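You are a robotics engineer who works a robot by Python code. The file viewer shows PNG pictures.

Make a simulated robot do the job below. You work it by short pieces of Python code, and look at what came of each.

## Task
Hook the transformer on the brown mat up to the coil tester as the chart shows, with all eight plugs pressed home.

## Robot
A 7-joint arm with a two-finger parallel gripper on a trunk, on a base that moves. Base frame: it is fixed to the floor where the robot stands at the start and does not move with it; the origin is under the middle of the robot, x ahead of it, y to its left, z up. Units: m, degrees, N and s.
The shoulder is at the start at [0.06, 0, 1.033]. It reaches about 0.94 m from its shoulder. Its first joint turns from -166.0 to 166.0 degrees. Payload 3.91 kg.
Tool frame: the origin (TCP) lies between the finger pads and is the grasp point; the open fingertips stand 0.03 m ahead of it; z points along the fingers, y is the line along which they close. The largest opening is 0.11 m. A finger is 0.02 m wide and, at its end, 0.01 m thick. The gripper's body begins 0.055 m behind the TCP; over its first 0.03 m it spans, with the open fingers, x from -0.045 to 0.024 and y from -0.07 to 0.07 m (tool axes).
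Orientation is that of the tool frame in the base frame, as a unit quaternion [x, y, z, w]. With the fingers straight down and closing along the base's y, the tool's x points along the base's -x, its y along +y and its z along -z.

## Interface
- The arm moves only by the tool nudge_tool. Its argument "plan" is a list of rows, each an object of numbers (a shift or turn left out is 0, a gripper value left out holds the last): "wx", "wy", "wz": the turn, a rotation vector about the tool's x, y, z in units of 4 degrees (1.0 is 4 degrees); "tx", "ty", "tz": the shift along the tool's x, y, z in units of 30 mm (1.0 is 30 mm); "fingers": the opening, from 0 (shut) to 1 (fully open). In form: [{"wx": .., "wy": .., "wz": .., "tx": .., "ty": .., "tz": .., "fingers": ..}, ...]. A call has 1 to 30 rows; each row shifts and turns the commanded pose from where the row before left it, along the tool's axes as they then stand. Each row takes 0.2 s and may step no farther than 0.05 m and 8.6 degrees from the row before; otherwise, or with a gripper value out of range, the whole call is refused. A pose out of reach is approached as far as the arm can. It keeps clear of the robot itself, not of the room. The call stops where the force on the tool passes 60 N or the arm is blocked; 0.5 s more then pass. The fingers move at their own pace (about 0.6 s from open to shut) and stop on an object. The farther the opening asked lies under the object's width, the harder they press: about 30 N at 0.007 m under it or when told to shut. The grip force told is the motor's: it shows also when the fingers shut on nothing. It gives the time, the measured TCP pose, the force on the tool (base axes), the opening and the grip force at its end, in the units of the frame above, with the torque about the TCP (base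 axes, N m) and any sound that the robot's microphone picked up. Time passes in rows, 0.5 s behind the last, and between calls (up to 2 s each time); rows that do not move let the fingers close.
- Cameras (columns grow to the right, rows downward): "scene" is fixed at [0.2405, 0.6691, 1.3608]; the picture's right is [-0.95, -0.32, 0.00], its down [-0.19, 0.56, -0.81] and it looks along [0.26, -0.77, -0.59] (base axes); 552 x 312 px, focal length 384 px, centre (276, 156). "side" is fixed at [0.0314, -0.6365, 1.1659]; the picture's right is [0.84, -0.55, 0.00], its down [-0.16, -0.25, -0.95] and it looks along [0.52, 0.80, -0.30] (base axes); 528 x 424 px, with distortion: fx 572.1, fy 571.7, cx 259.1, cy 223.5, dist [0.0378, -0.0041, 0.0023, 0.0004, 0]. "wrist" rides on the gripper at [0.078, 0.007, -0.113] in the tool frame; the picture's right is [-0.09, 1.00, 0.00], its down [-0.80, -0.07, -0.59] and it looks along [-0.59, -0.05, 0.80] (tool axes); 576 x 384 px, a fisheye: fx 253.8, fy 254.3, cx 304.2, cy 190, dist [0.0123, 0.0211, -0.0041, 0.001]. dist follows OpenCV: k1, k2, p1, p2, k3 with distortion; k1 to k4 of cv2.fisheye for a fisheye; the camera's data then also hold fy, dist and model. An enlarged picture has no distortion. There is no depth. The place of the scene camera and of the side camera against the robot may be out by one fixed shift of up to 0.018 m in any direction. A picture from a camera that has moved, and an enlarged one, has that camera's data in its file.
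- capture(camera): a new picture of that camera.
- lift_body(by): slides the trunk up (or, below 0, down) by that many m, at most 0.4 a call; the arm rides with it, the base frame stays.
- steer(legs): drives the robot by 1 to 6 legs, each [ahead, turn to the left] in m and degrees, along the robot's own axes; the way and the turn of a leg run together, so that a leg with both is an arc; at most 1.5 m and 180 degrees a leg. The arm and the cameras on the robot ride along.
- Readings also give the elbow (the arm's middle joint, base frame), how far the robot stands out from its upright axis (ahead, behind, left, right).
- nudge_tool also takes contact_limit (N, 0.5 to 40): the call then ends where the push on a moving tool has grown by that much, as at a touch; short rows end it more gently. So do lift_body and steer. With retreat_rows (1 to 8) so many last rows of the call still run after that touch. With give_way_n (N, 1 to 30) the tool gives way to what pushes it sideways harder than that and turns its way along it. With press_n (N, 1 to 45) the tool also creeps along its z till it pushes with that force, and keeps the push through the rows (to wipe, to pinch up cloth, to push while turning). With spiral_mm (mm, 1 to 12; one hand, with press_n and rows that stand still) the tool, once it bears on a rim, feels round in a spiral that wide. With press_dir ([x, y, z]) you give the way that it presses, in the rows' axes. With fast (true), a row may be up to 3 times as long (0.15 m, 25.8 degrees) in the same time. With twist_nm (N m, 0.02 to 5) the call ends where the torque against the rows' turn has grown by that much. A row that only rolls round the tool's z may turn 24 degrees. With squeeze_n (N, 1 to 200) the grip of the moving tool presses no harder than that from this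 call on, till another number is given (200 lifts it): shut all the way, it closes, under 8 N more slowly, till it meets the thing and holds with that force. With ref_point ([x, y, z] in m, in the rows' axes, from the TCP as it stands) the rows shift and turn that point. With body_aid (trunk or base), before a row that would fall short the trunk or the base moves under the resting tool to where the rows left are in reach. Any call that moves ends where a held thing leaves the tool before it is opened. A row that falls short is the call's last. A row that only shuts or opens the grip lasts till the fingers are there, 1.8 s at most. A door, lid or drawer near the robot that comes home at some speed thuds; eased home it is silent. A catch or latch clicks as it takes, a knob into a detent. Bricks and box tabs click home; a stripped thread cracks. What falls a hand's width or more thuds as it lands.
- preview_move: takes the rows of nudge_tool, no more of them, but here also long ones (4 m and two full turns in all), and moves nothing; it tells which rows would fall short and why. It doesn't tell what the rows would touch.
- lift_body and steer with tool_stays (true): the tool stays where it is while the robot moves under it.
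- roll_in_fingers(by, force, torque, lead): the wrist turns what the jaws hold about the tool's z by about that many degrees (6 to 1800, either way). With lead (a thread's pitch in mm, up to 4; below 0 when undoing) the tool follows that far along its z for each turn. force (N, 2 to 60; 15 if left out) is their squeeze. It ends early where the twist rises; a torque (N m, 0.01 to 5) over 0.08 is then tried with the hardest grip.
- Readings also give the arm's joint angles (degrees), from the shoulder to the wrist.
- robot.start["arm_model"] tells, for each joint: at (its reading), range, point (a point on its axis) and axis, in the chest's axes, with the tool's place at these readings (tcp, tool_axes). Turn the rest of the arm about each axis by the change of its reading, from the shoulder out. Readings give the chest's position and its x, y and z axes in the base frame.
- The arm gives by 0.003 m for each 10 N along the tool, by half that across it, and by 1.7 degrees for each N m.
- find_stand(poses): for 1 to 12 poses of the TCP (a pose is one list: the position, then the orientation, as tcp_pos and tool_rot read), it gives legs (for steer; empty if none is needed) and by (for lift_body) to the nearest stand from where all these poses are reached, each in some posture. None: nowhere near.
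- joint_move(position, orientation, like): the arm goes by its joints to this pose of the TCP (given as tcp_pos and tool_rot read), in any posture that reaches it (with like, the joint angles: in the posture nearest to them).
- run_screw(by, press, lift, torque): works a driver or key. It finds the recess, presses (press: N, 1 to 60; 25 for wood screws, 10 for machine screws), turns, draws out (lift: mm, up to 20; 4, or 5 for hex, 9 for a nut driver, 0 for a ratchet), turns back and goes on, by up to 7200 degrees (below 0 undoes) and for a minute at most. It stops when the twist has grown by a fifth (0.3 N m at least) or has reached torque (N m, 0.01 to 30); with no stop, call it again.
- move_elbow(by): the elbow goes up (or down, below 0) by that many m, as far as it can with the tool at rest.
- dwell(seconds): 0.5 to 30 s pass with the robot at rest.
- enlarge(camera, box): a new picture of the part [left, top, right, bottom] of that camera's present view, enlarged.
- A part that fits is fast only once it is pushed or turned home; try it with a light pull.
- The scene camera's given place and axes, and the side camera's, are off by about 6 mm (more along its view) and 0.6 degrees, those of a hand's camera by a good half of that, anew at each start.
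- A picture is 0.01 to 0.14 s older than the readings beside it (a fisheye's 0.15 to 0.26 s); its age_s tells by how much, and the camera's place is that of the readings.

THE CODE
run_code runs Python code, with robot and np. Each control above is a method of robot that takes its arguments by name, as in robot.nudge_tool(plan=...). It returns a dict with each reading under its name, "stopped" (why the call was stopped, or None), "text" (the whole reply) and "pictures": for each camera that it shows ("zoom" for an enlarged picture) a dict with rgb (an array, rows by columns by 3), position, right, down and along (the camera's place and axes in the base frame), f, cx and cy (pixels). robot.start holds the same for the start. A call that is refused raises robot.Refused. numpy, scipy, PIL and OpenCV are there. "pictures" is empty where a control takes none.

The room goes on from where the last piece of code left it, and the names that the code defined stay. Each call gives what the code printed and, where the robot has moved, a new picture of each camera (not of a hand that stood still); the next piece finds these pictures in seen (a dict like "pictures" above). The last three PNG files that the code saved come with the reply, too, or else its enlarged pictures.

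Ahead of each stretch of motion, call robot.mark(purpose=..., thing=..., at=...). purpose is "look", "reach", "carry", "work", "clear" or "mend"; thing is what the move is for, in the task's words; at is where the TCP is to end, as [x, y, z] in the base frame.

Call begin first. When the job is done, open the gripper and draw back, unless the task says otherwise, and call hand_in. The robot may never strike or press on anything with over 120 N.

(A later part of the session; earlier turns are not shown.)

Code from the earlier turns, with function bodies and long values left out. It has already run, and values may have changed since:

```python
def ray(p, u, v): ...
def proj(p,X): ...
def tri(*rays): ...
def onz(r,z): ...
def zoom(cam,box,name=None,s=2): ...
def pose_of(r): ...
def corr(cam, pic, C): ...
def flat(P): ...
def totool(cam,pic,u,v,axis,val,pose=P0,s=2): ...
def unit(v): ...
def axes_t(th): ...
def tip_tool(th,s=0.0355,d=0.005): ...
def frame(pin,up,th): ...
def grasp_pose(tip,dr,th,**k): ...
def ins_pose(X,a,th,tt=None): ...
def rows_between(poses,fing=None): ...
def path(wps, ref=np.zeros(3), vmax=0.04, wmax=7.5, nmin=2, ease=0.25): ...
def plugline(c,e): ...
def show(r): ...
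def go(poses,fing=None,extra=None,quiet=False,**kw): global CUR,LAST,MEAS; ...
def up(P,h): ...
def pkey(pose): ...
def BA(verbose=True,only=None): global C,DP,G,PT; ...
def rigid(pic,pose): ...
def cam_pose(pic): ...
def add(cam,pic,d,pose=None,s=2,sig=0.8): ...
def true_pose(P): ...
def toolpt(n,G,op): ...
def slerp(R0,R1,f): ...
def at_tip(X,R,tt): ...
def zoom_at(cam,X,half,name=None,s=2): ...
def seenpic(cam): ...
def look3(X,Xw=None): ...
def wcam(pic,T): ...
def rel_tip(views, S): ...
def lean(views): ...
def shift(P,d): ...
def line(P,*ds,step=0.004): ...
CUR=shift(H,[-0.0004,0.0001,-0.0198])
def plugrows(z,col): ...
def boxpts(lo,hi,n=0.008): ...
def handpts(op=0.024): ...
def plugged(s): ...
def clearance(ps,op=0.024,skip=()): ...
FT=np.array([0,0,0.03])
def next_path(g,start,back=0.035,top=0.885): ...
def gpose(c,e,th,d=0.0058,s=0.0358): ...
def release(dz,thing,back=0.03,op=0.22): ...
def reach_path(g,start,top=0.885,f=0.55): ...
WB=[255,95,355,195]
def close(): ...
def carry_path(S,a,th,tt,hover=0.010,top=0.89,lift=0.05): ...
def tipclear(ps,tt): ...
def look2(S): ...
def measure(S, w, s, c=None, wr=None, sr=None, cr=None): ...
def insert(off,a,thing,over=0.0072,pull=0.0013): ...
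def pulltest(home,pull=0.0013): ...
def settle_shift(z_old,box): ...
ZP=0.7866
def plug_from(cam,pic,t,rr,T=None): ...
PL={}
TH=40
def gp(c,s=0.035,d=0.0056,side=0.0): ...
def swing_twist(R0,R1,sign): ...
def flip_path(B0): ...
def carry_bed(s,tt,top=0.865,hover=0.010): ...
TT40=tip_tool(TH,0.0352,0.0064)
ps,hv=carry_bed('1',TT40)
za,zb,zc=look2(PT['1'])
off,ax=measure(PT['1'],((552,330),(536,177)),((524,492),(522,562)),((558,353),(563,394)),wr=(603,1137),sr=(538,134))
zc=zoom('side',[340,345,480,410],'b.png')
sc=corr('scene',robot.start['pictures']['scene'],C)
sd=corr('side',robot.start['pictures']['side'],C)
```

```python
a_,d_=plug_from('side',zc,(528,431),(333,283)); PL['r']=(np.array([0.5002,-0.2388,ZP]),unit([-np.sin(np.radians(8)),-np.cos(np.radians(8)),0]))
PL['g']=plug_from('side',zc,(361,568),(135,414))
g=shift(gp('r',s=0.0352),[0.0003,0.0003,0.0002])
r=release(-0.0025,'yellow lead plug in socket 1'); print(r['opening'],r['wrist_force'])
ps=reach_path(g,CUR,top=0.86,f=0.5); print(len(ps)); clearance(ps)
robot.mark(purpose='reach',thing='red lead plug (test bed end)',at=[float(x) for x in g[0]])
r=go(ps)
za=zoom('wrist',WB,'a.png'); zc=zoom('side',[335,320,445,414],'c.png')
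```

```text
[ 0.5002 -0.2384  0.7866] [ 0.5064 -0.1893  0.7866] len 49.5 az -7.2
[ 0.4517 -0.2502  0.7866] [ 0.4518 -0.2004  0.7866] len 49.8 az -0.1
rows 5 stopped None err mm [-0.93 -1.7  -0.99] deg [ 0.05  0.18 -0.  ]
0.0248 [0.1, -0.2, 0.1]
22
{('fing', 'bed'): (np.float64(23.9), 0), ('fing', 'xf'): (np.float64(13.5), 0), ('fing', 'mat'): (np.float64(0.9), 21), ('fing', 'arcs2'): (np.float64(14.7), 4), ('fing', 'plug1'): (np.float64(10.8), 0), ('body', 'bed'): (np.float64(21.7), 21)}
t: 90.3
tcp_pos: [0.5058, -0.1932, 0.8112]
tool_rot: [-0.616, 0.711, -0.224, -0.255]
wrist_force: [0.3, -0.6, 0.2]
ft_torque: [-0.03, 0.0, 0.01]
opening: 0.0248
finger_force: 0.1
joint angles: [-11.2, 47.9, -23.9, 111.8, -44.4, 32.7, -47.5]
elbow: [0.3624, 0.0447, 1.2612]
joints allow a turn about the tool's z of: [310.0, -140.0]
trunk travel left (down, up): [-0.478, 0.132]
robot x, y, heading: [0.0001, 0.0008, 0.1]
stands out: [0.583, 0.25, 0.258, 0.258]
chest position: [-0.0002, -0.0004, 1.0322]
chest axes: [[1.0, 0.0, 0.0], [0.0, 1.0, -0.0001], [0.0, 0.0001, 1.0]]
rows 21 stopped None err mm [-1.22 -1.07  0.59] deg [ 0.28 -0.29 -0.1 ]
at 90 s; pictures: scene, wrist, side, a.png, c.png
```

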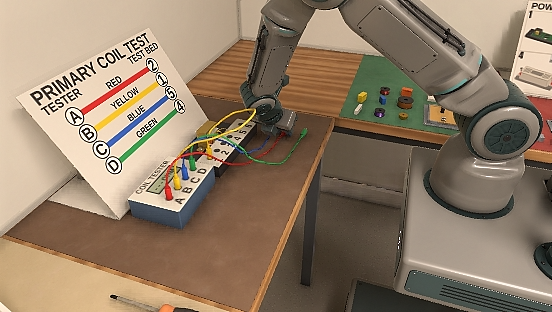

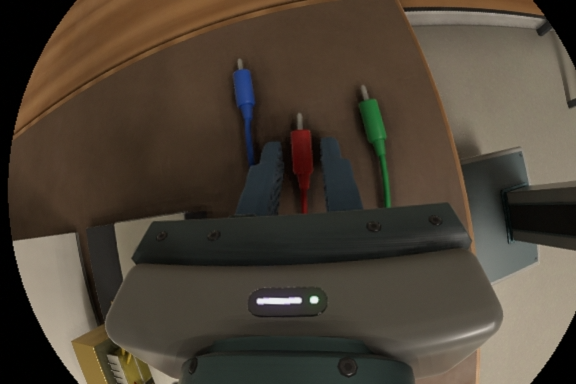

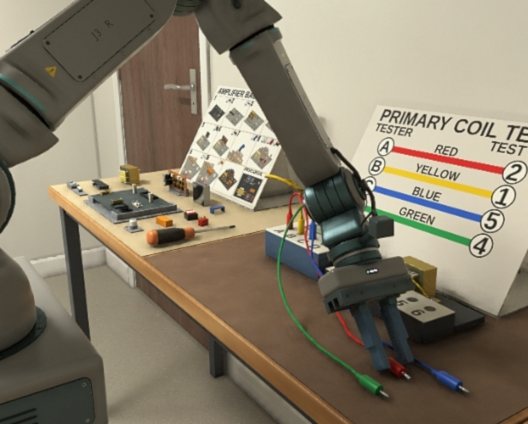

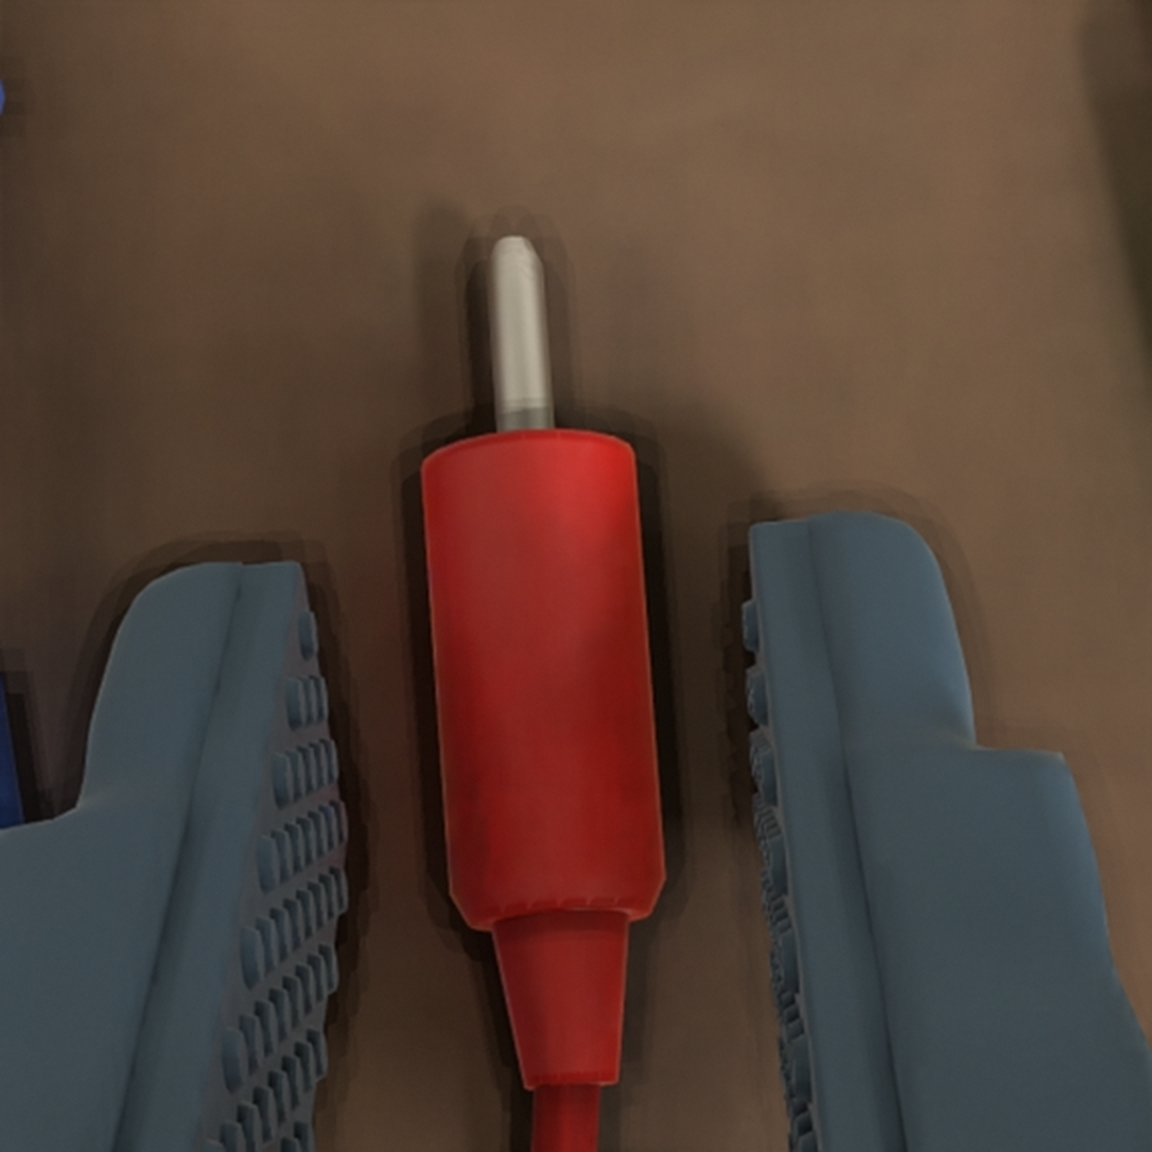

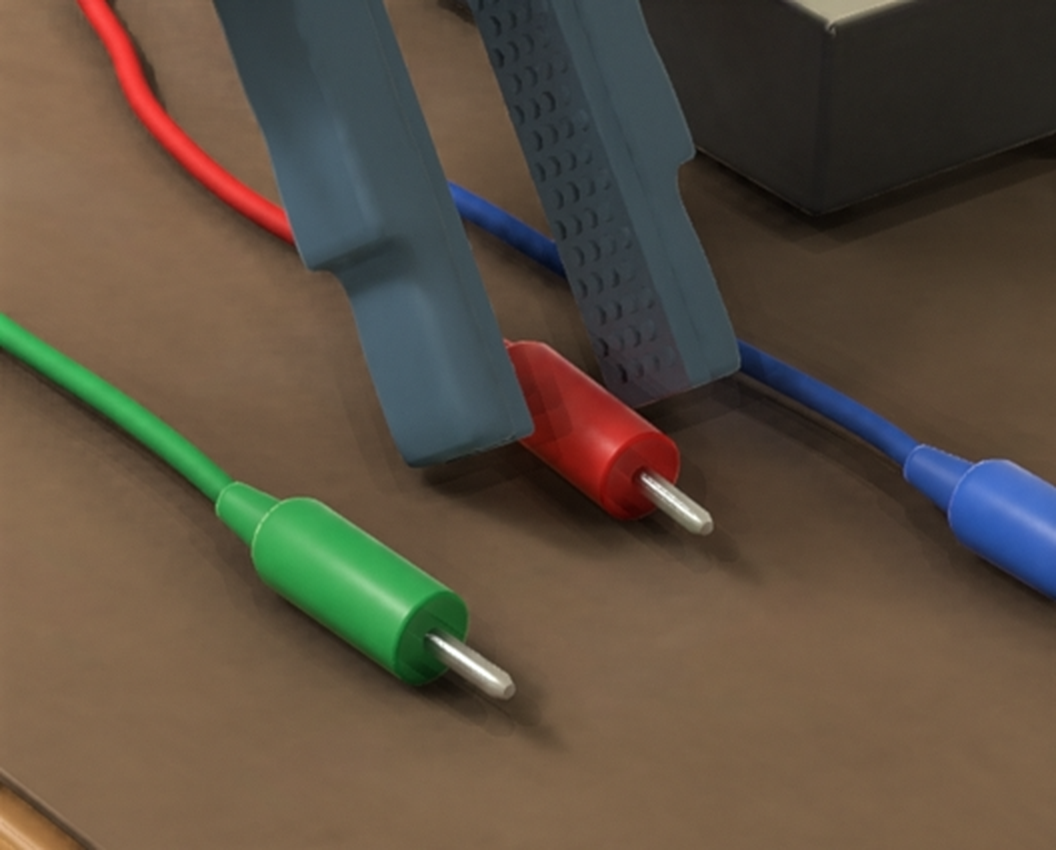

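```python
r=go([CUR,shift(CUR,PL['r'][1]*0.0009)],fing=[0.17],extra=[dict(fingers=0.0)],quiet=True); print(r['opening'],r['finger_force'],r['wrist_force'])
tt=tip_tool(TH,0.0356,0.0064)+[0,0.0002,0]
ps,hv=carry_bed('2',tt,top=0.86); print(len(ps)); clearance(ps,0.012); tipclear(ps,tt)
if 0.0105<r['opening']<0.0125:
    robot.mark(purpose='carry',thing='red lead plug to test bed socket 2',at=[float(x) for x in hv[0]])
    r=go(ps,extra=[{}])
za,zb,zc=look2(PT['2'])
```

```text
rows 2 stopped None err mm [-1.89 -1.88  0.79] deg [ 0.04  0.26 -0.3 ]
0.0114 30.5 [-0.6, -0.8, 0.8]
20
{('fing', 'xf'): (np.float64(21.8), 19), ('fing', 'mat'): (np.float64(0.9), 0), ('fing', 'plug1'): (np.float64(21.5), 19), ('body', 'bed'): (np.float64(21.7), 0)}
tip {'bed': (np.float64(9.6), 19), 'mat': (np.float64(7.3), 0), 'plug1': (np.float64(26.9), 19)}
t: 95.4
tcp_pos: [0.6248, -0.0536, 0.8734]
tool_rot: [0.641, -0.64, -0.298, -0.3]
wrist_force: [-0.7, -0.1, 0.0]
ft_torque: [-0.01, -0.02, -0.02]
opening: 0.0113
finger_force: 29.8
joint angles: [40.5, 58.8, 33.2, 81.4, 21.5, 63.7, -120.4]
elbow: [0.3326, -0.2092, 1.1999]
joints allow a turn about the tool's z of: [320.0, -100.0]
trunk travel left (down, up): [-0.478, 0.132]
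robot x, y, heading: [0.0001, 0.0008, 0.1]
stands out: [0.681, 0.25, 0.258, 0.286]
chest position: [-0.0001, -0.0005, 1.0322]
chest axes: [[1.0, 0.0, -0.0001], [0.0, 1.0, 0.0], [0.0001, 0.0, 1.0]]
rows 20 stopped None err mm [-0.28 -1.66 -0.21] deg [ 0.05 -0.18  0.  ]
at 95 s; pictures: scene, wrist, side, a.png, b.png, c.png
```

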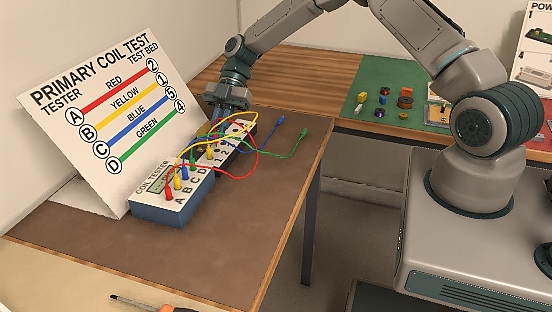

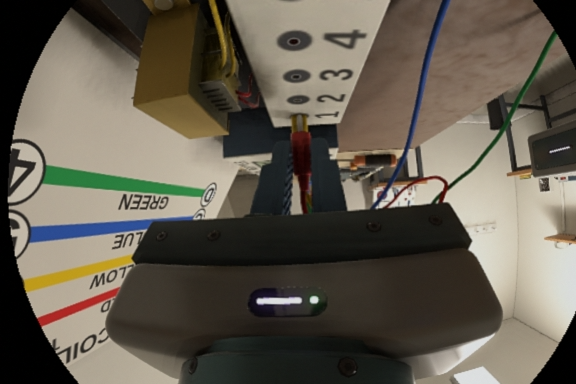

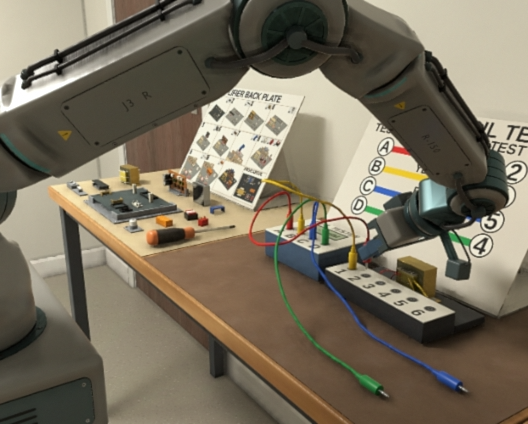

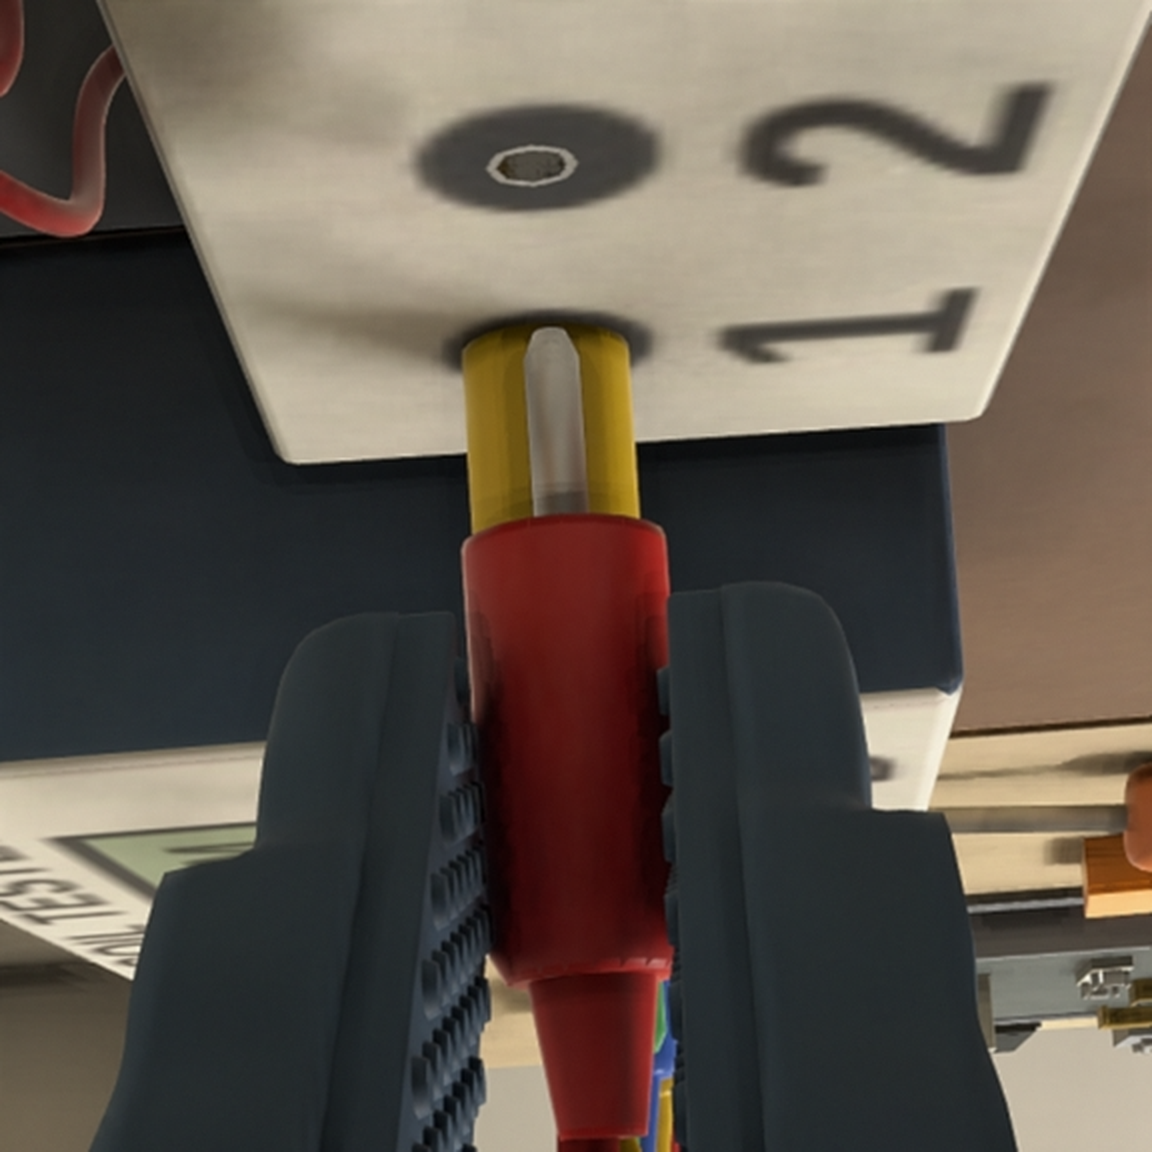

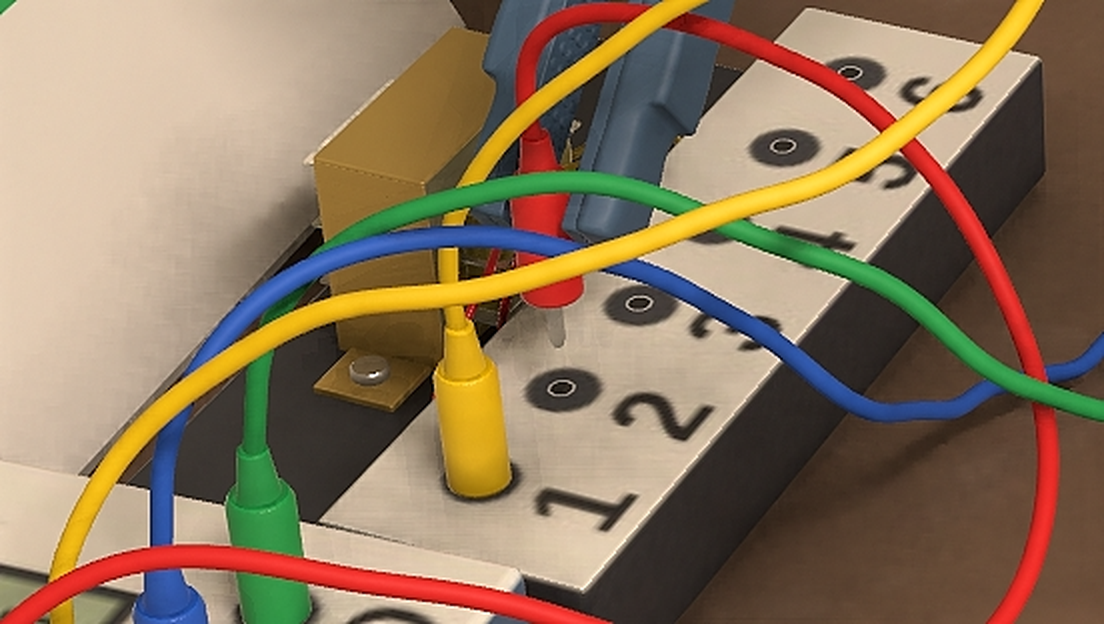

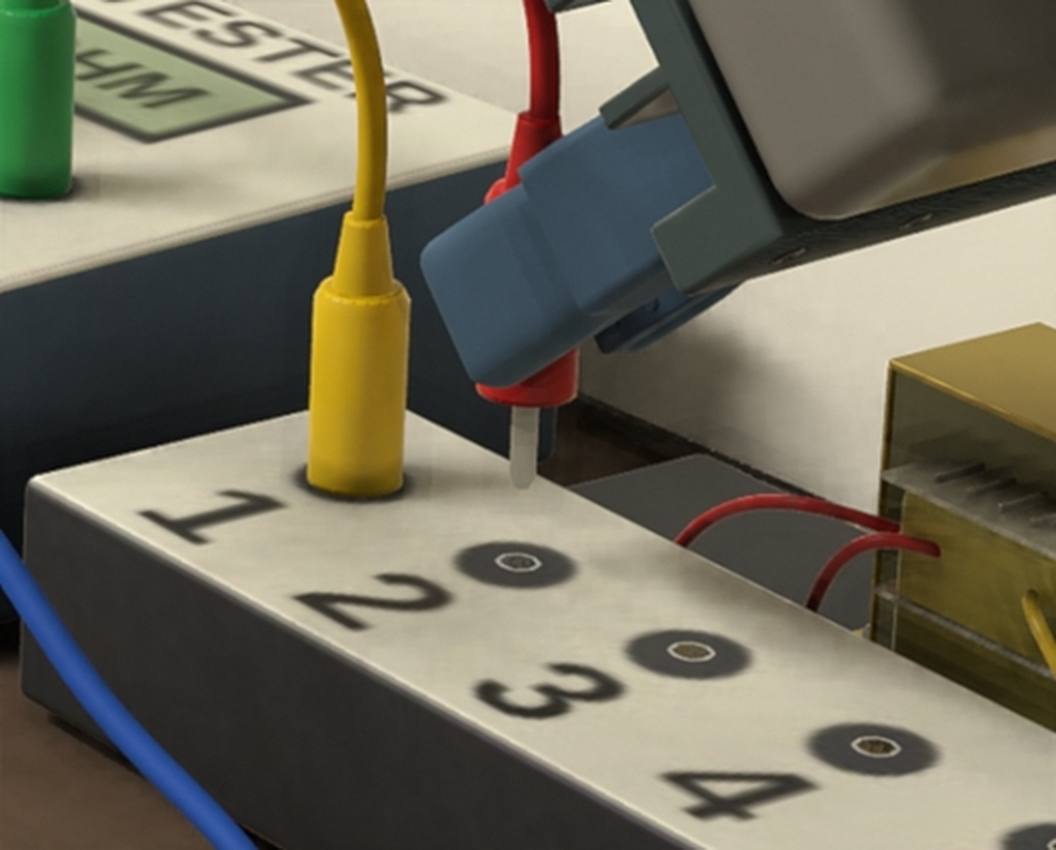

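```python
off,ax=measure(PT['2'],((551,329),(532,165)),((522,487),(518,562)),((558,346),(562,388)),wr=(603,1135),sr=(539,117))
settle_shift(za,[250,88,354,192])
if np.abs(off[:2]).max()<0.0018 and np.abs(np.degrees(ax[:2])).max()<2.2:
    home=insert(off+[0,0,0.0002],[0,-1,0],'red lead plug into test bed socket 2',over=0.0068)
    z1=zoom('wrist',[270,105,334,169],'a.png')
    if home is not None: pulltest(home,0.0011)
    z2=zoom('wrist',[270,105,334,169],'b.png'); zc=zoom('side',[230,150,480,424],'c.png')
```

```text
offset mm [-0.29  0.01 10.77] res [0.25 0.19 0.16]
   without 0 [-0.09 -0.01 10.68]
   without 1 [-0.4   0.27 10.8 ]
   without 2 [-0.57 -0.54 11.02]
lean deg [0.07 0.83]
tip in tool (cmd) [0.0208 0.0005 0.0475]
settled by px 0 0 1.0
rows 5 stopped None err mm [-0.87 -0.95 -0.54] deg [ 0.3  -0.22 -0.1 ]
entry [-0.5, -0.1, 4.6]
rows 7 stopped None err mm [-1.67 -2.65  6.36] deg [ 0.77 -0.33 -0.06]
press [0.15, -1.52, 16.69] ['heard: snap']
rows 5 stopped None err mm [-0.17 -1.55 -1.24] deg [-0.06 -0.22 -0.1 ]
pull [1.04, -1.71, -1.93] []
at 100 s; pictures: scene, wrist, side, a.png, b.png, c.png
```

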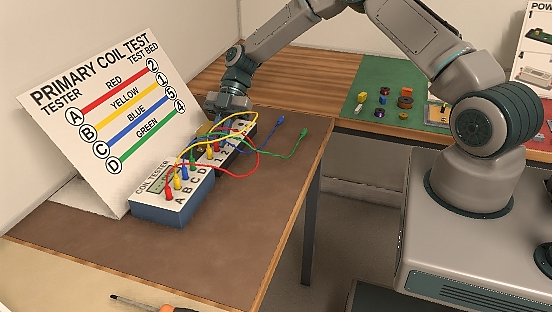

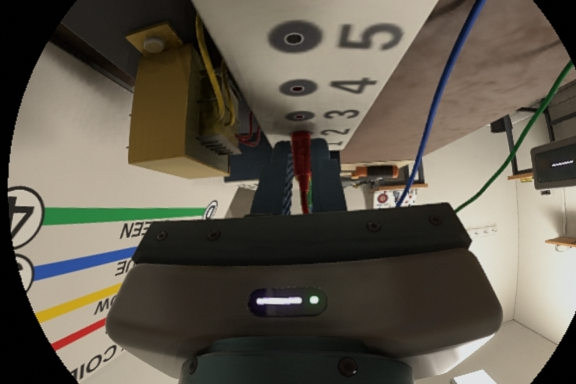

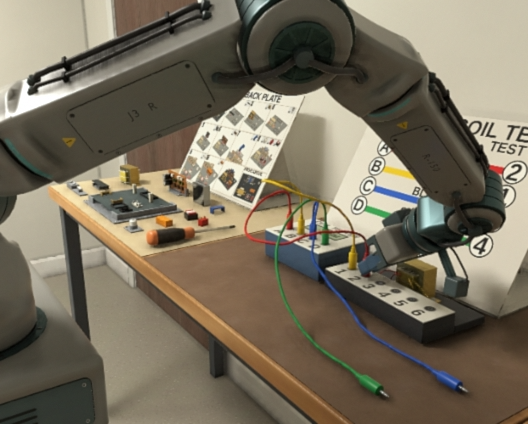

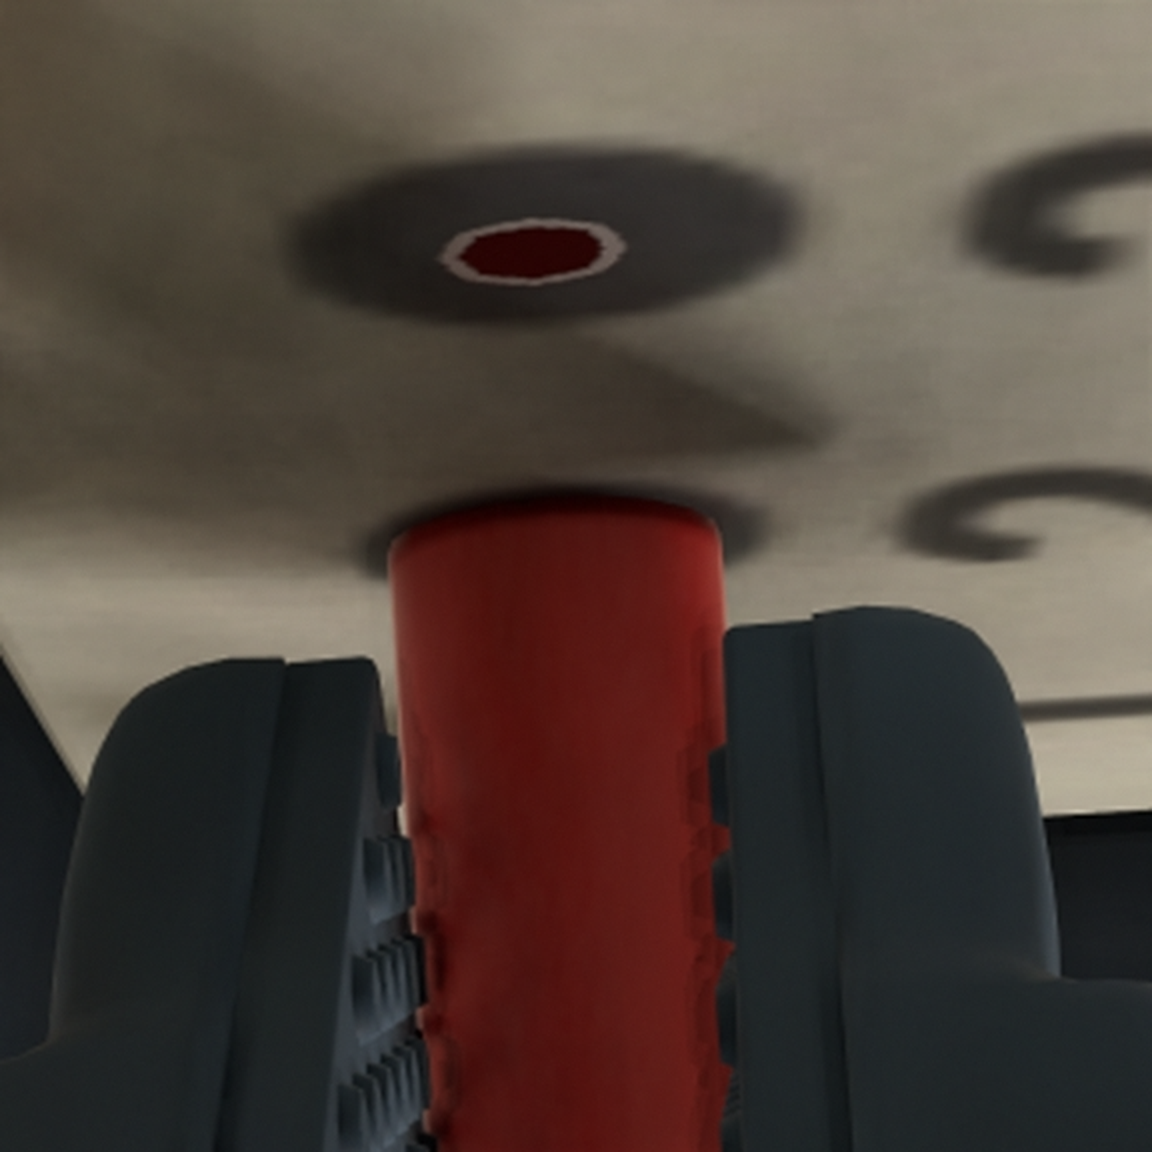

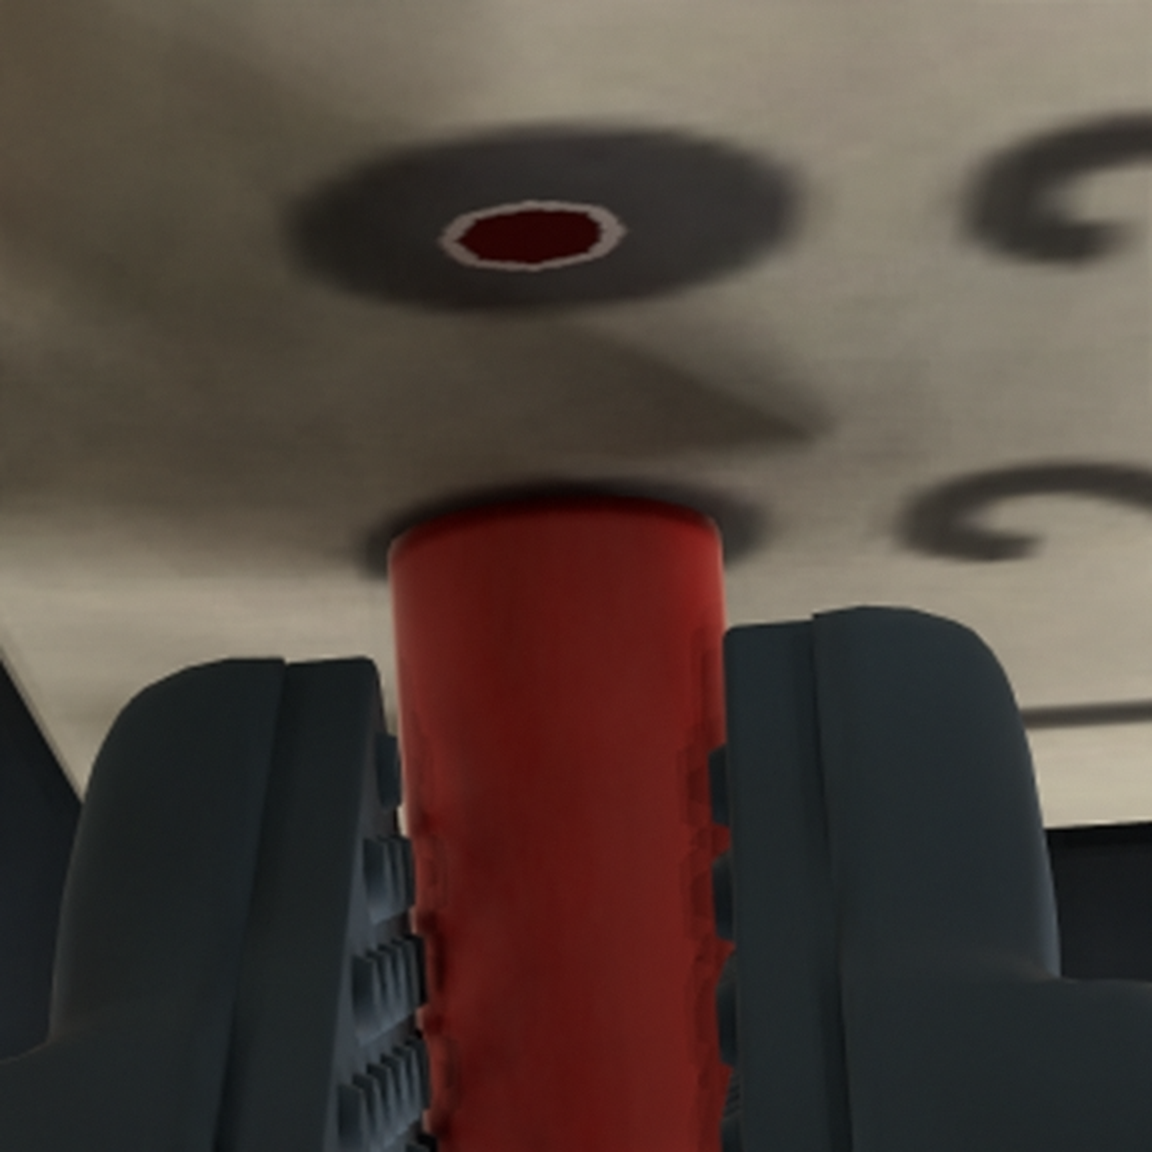

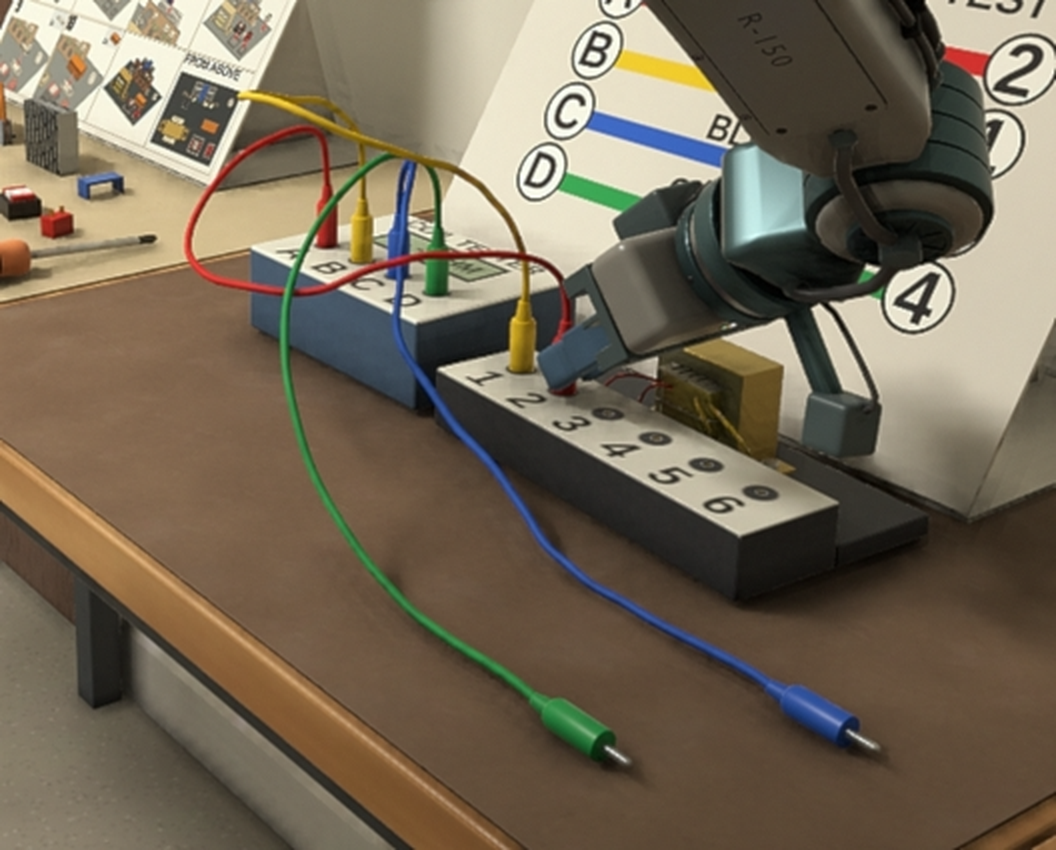

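```python
plugged('2')
zb=zoom('scene',[245,105,337,157],'a.png'); zc=zoom('side',[340,345,480,410],'b.png')
```

```text
at 100 s; pictures: a.png, b.png
```

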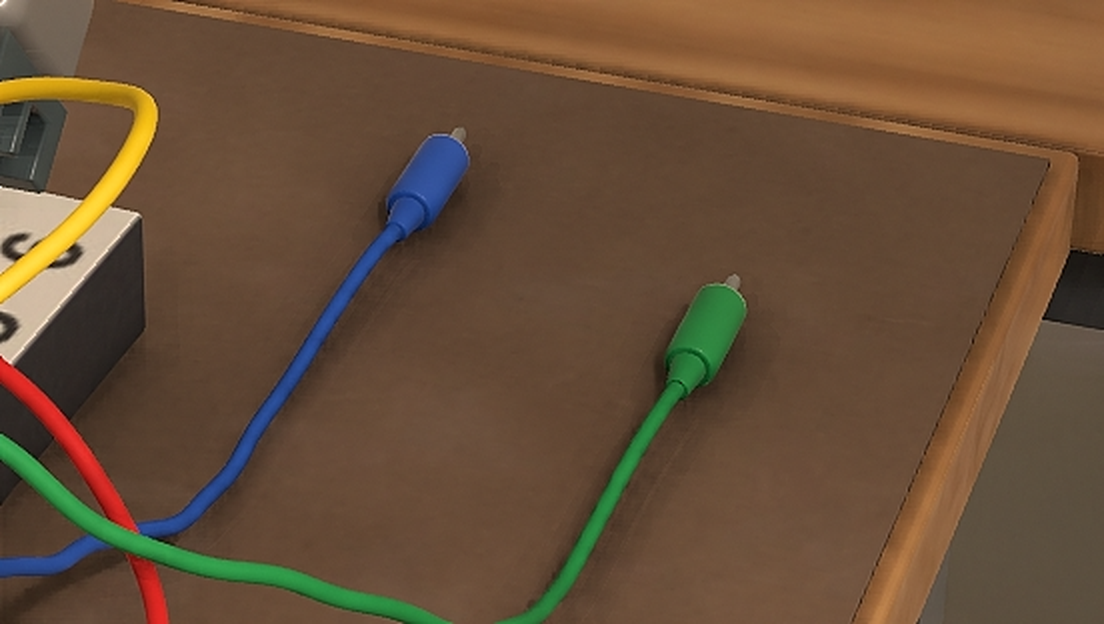

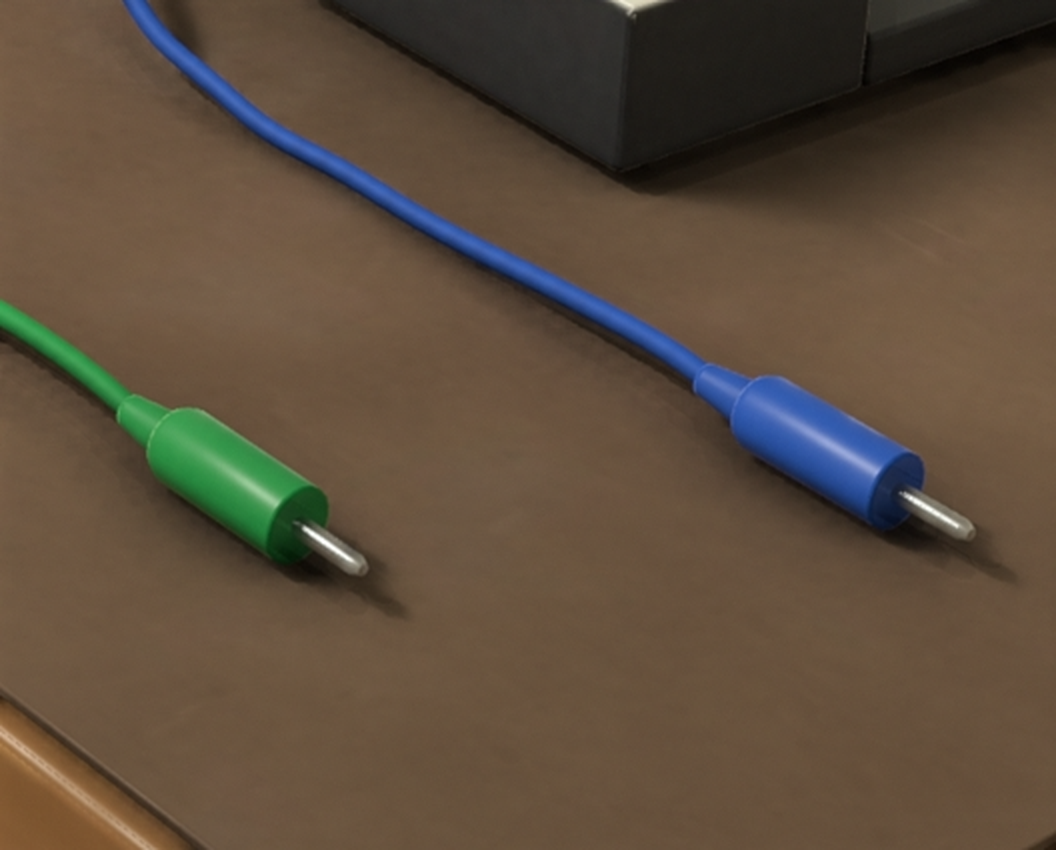

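```python
a1,d1=plug_from('side',zc,(362,569),(134,413)); a2,d2=plug_from('scene',zb,(735,277),(678,387))
PL['g']=((a1*0.6+a2*0.4),unit(d1+d2))
a1,d1=plug_from('side',zc,(970,534),(709,382)); a2,d2=plug_from('scene',zb,(460,130),(397,231))
PL['b']=((a1*0.6+a2*0.4),unit(d1+d2))
def reach_path2(g,start,top=0.86,f=0.5,fr=(0.55,0.72)):
    X0=start[0]+start[1]@FT; X1=g[0]+g[1]@FT
    Xm=X0+np.array([fr[0],fr[1],0])*(X1-X0); Xm[2]=top
    w2=at_tip(Xm,slerp(start[1],g[1],f),FT)
    w3=at_tip(X1+[0,0,0.035],slerp(start[1],g[1],0.99),FT)
    return path([start,w2,w3,up(g,0.009)],ref=FT,vmax=0.03,wmax=7)+line(up(g,0.009),[0,0,-0.009],step=0.005)[1:]
g=shift(gp('g',s=0.0348),[0.0003,0.0001,0.0002])
r=release(-0.0009,'red lead plug in socket 2'); print(r['opening'],r['wrist_force'])
ps=reach_path2(g,CUR); print(len(ps)); clearance(ps)
robot.mark(purpose='reach',thing='green lead plug (test bed end)',at=[float(x) for x in g[0]])
r=go(ps)
za=zoom('wrist',WB,'a.png'); zc=zoom('side',[315,330,425,424],'c.png')
```

```text
[ 0.4516 -0.2504  0.7866] [ 0.4518 -0.2001  0.7866] len 50.4 az -0.3
[ 0.4516 -0.2503  0.7866] [ 0.4516 -0.1996  0.7866] len 50.7 az -0.0
[ 0.535  -0.295   0.7866] [ 0.5351 -0.2447  0.7866] len 50.4 az -0.1
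[ 0.5351 -0.2955  0.7866] [ 0.5347 -0.2441  0.7866] len 51.4 az 0.4
rows 5 stopped None err mm [-1.47 -2.37 -1.02] deg [-0.13 -0.15 -0.07]
0.0243 [-0.8, -0.2, 0.1]
22
{('fing', 'bed'): (np.float64(24.4), 0), ('fing', 'xf'): (np.float64(12.6), 0), ('fing', 'mat'): (np.float64(0.9), 21), ('fing', 'bobbin'): (np.float64(8.5), 0), ('fing', 'plug2'): (np.float64(10.7), 0)}
t: 105.8
tcp_pos: [0.451, -0.2053, 0.8115]
tool_rot: [-0.664, 0.665, -0.242, -0.242]
wrist_force: [0.4, 0.4, 0.1]
ft_torque: [-0.01, -0.04, 0.02]
opening: 0.0243
finger_force: 0.2
joint angles: [-21.1, 48.3, -37.3, 125.1, -54.5, 15.9, -41.8]
elbow: [0.351, 0.0878, 1.2623]
joints allow a turn about the tool's z of: [330.0, -150.0]
trunk travel left (down, up): [-0.478, 0.132]
robot x, y, heading: [0.0001, 0.0008, 0.1]
stands out: [0.51, 0.25, 0.258, 0.258]
chest position: [-0.0009, 0.0003, 1.0334]
chest axes: [[1.0, 0.0, -0.0001], [0.0, 1.0, 0.0], [0.0001, 0.0, 1.0]]
rows 21 stopped None err mm [-1.03 -1.44  0.89] deg [-0.02 -0.03  0.08]
at 106 s; pictures: scene, wrist, side, a.png, c.png
```

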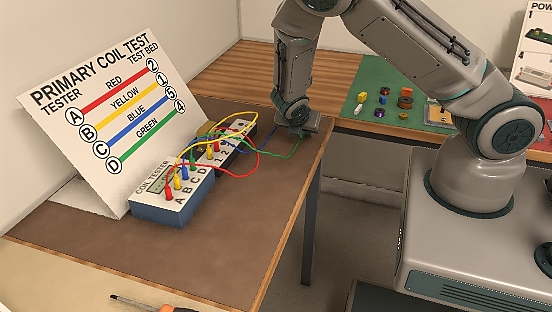

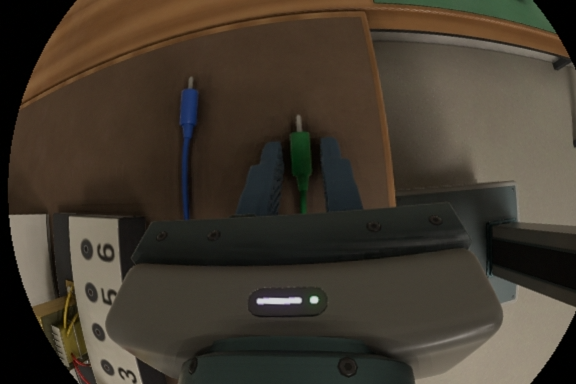

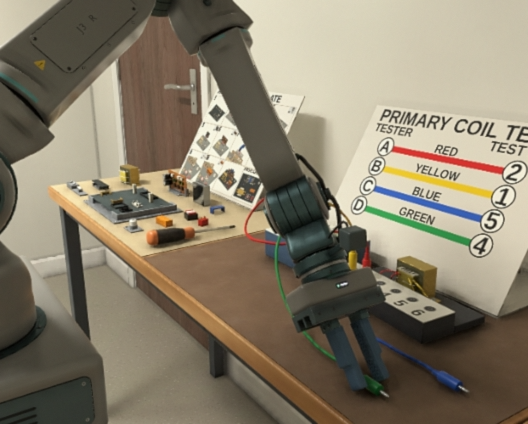

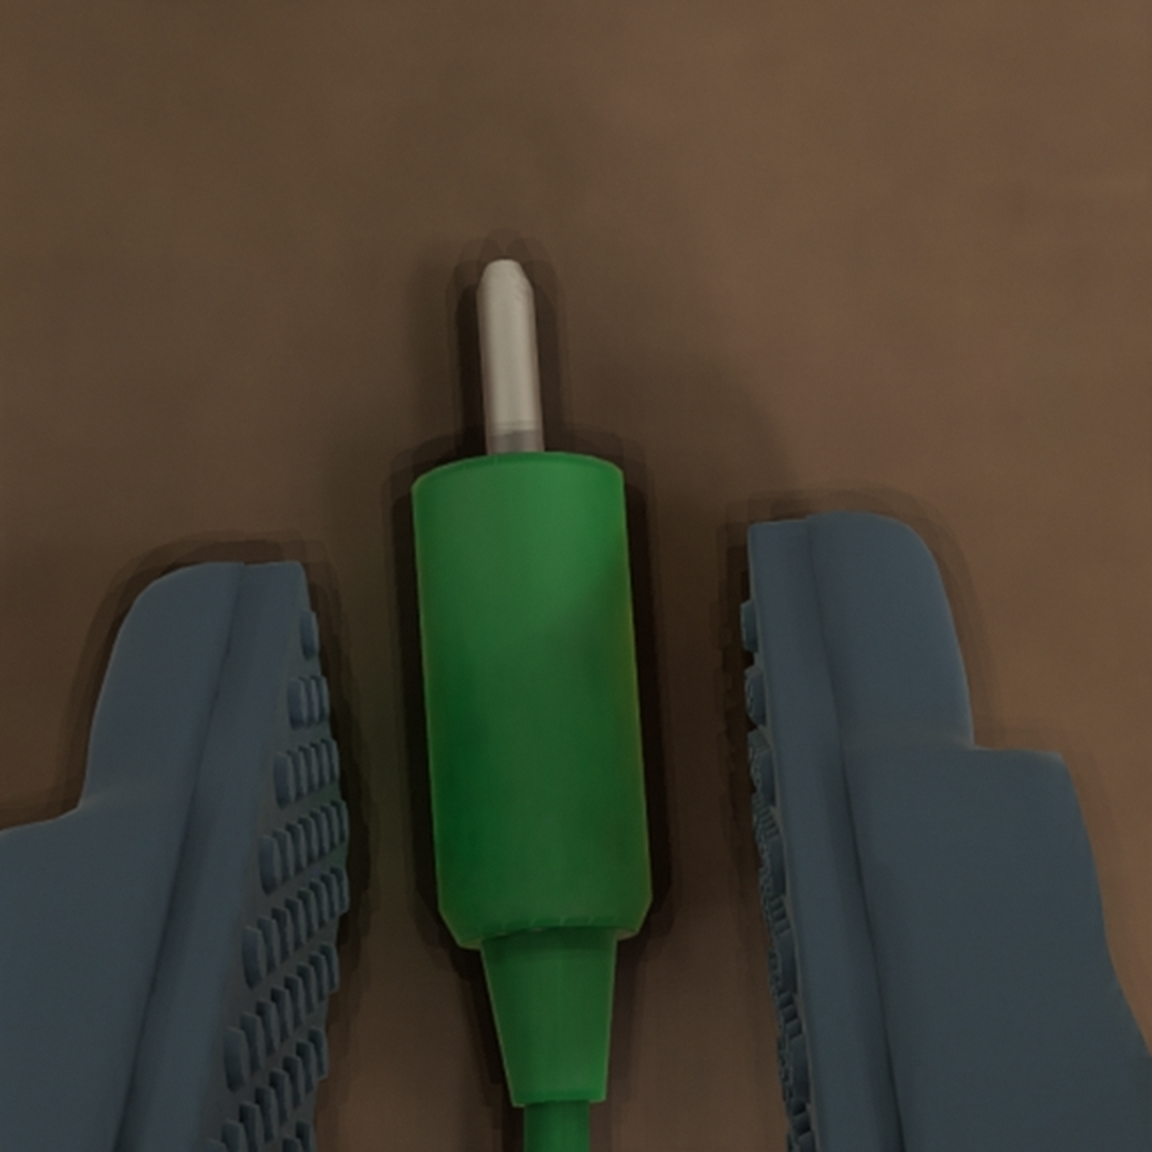

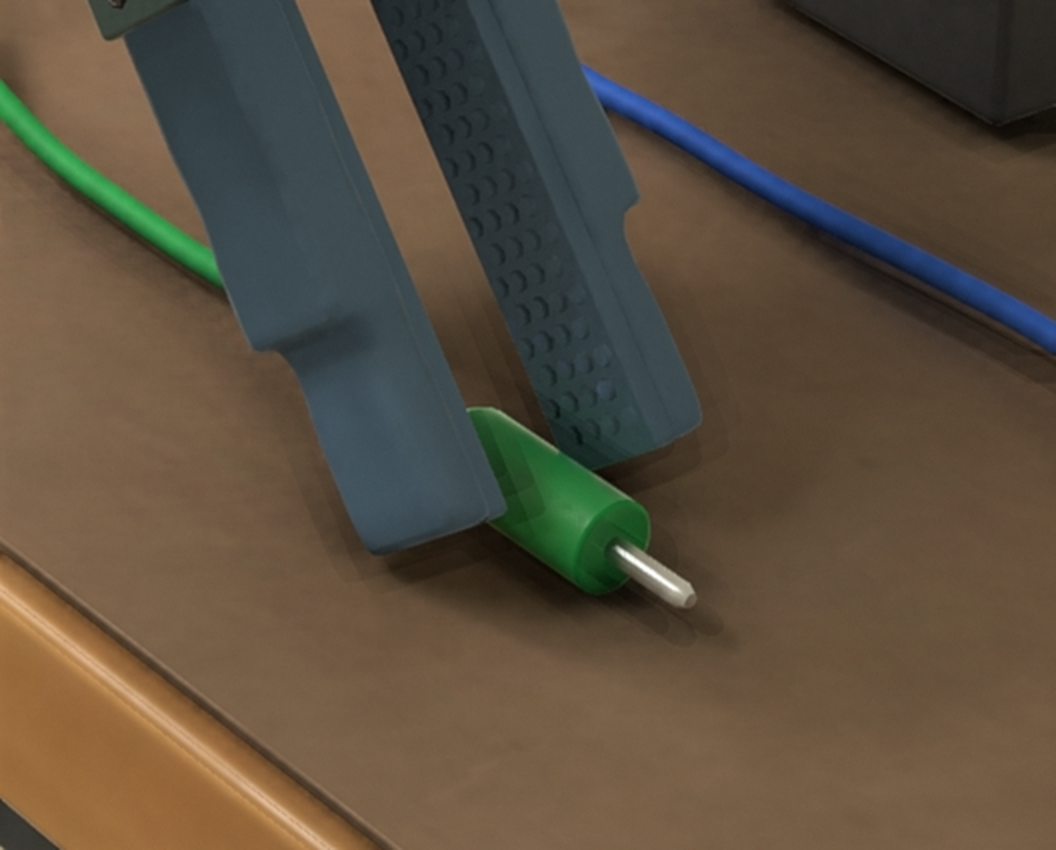

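```python
r=go([CUR,shift(CUR,[0.0005,0,0])],fing=[0.17],extra=[dict(fingers=0.0)],quiet=True); print(r['opening'],r['finger_force'],r['wrist_force'])
tt=np.array([0.0208,0.0004,0.0475])
ps,hv=carry_bed('4',tt,top=0.855); print(len(ps)); clearance(ps,0.012); tipclear(ps,tt)
if 0.0105<r['opening']<0.0125:
    robot.mark(purpose='carry',thing='green lead plug to test bed socket 4',at=[float(x) for x in hv[0]])
    r=go(ps,extra=[{}])
za,zb,zc=look2(PT['4'])
```

```text
rows 2 stopped None err mm [-1.33 -1.24  0.79] deg [-0.02 -0.03  0.08]
0.0119 30.0 [-0.6, -0.3, 0.4]
20
{('fing', 'xf'): (np.float64(22.6), 19), ('fing', 'mat'): (np.float64(0.9), 0), ('fing', 'bobbin'): (np.float64(18.2), 19)}
tip {'bed': (np.float64(9.6), 19), 'mat': (np.float64(7.3), 0)}
t: 111.0
tcp_pos: [0.6218, -0.1203, 0.8727]
tool_rot: [-0.641, 0.642, 0.296, 0.3]
wrist_force: [0.0, 0.5, -0.8]
ft_torque: [-0.01, 0.0, -0.02]
opening: 0.0119
finger_force: 29.7
joint angles: [44.0, 61.1, 31.2, 74.9, 19.3, 70.7, -122.4]
elbow: [0.3243, -0.2265, 1.1896]
joints allow a turn about the tool's z of: [320.0, -90.0]
trunk travel left (down, up): [-0.478, 0.132]
robot x, y, heading: [0.0001, 0.0008, 0.1]
stands out: [0.677, 0.25, 0.258, 0.342]
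chest position: [-0.001, 0.0002, 1.0334]
chest axes: [[1.0, 0.0, 0.0], [0.0, 1.0, 0.0], [0.0, 0.0, 1.0]]
rows 20 stopped None err mm [ 0.38 -0.22 -0.17] deg [-0.17 -0.26 -0.21]
at 111 s; pictures: scene, wrist, side, a.png, b.png, c.png
```

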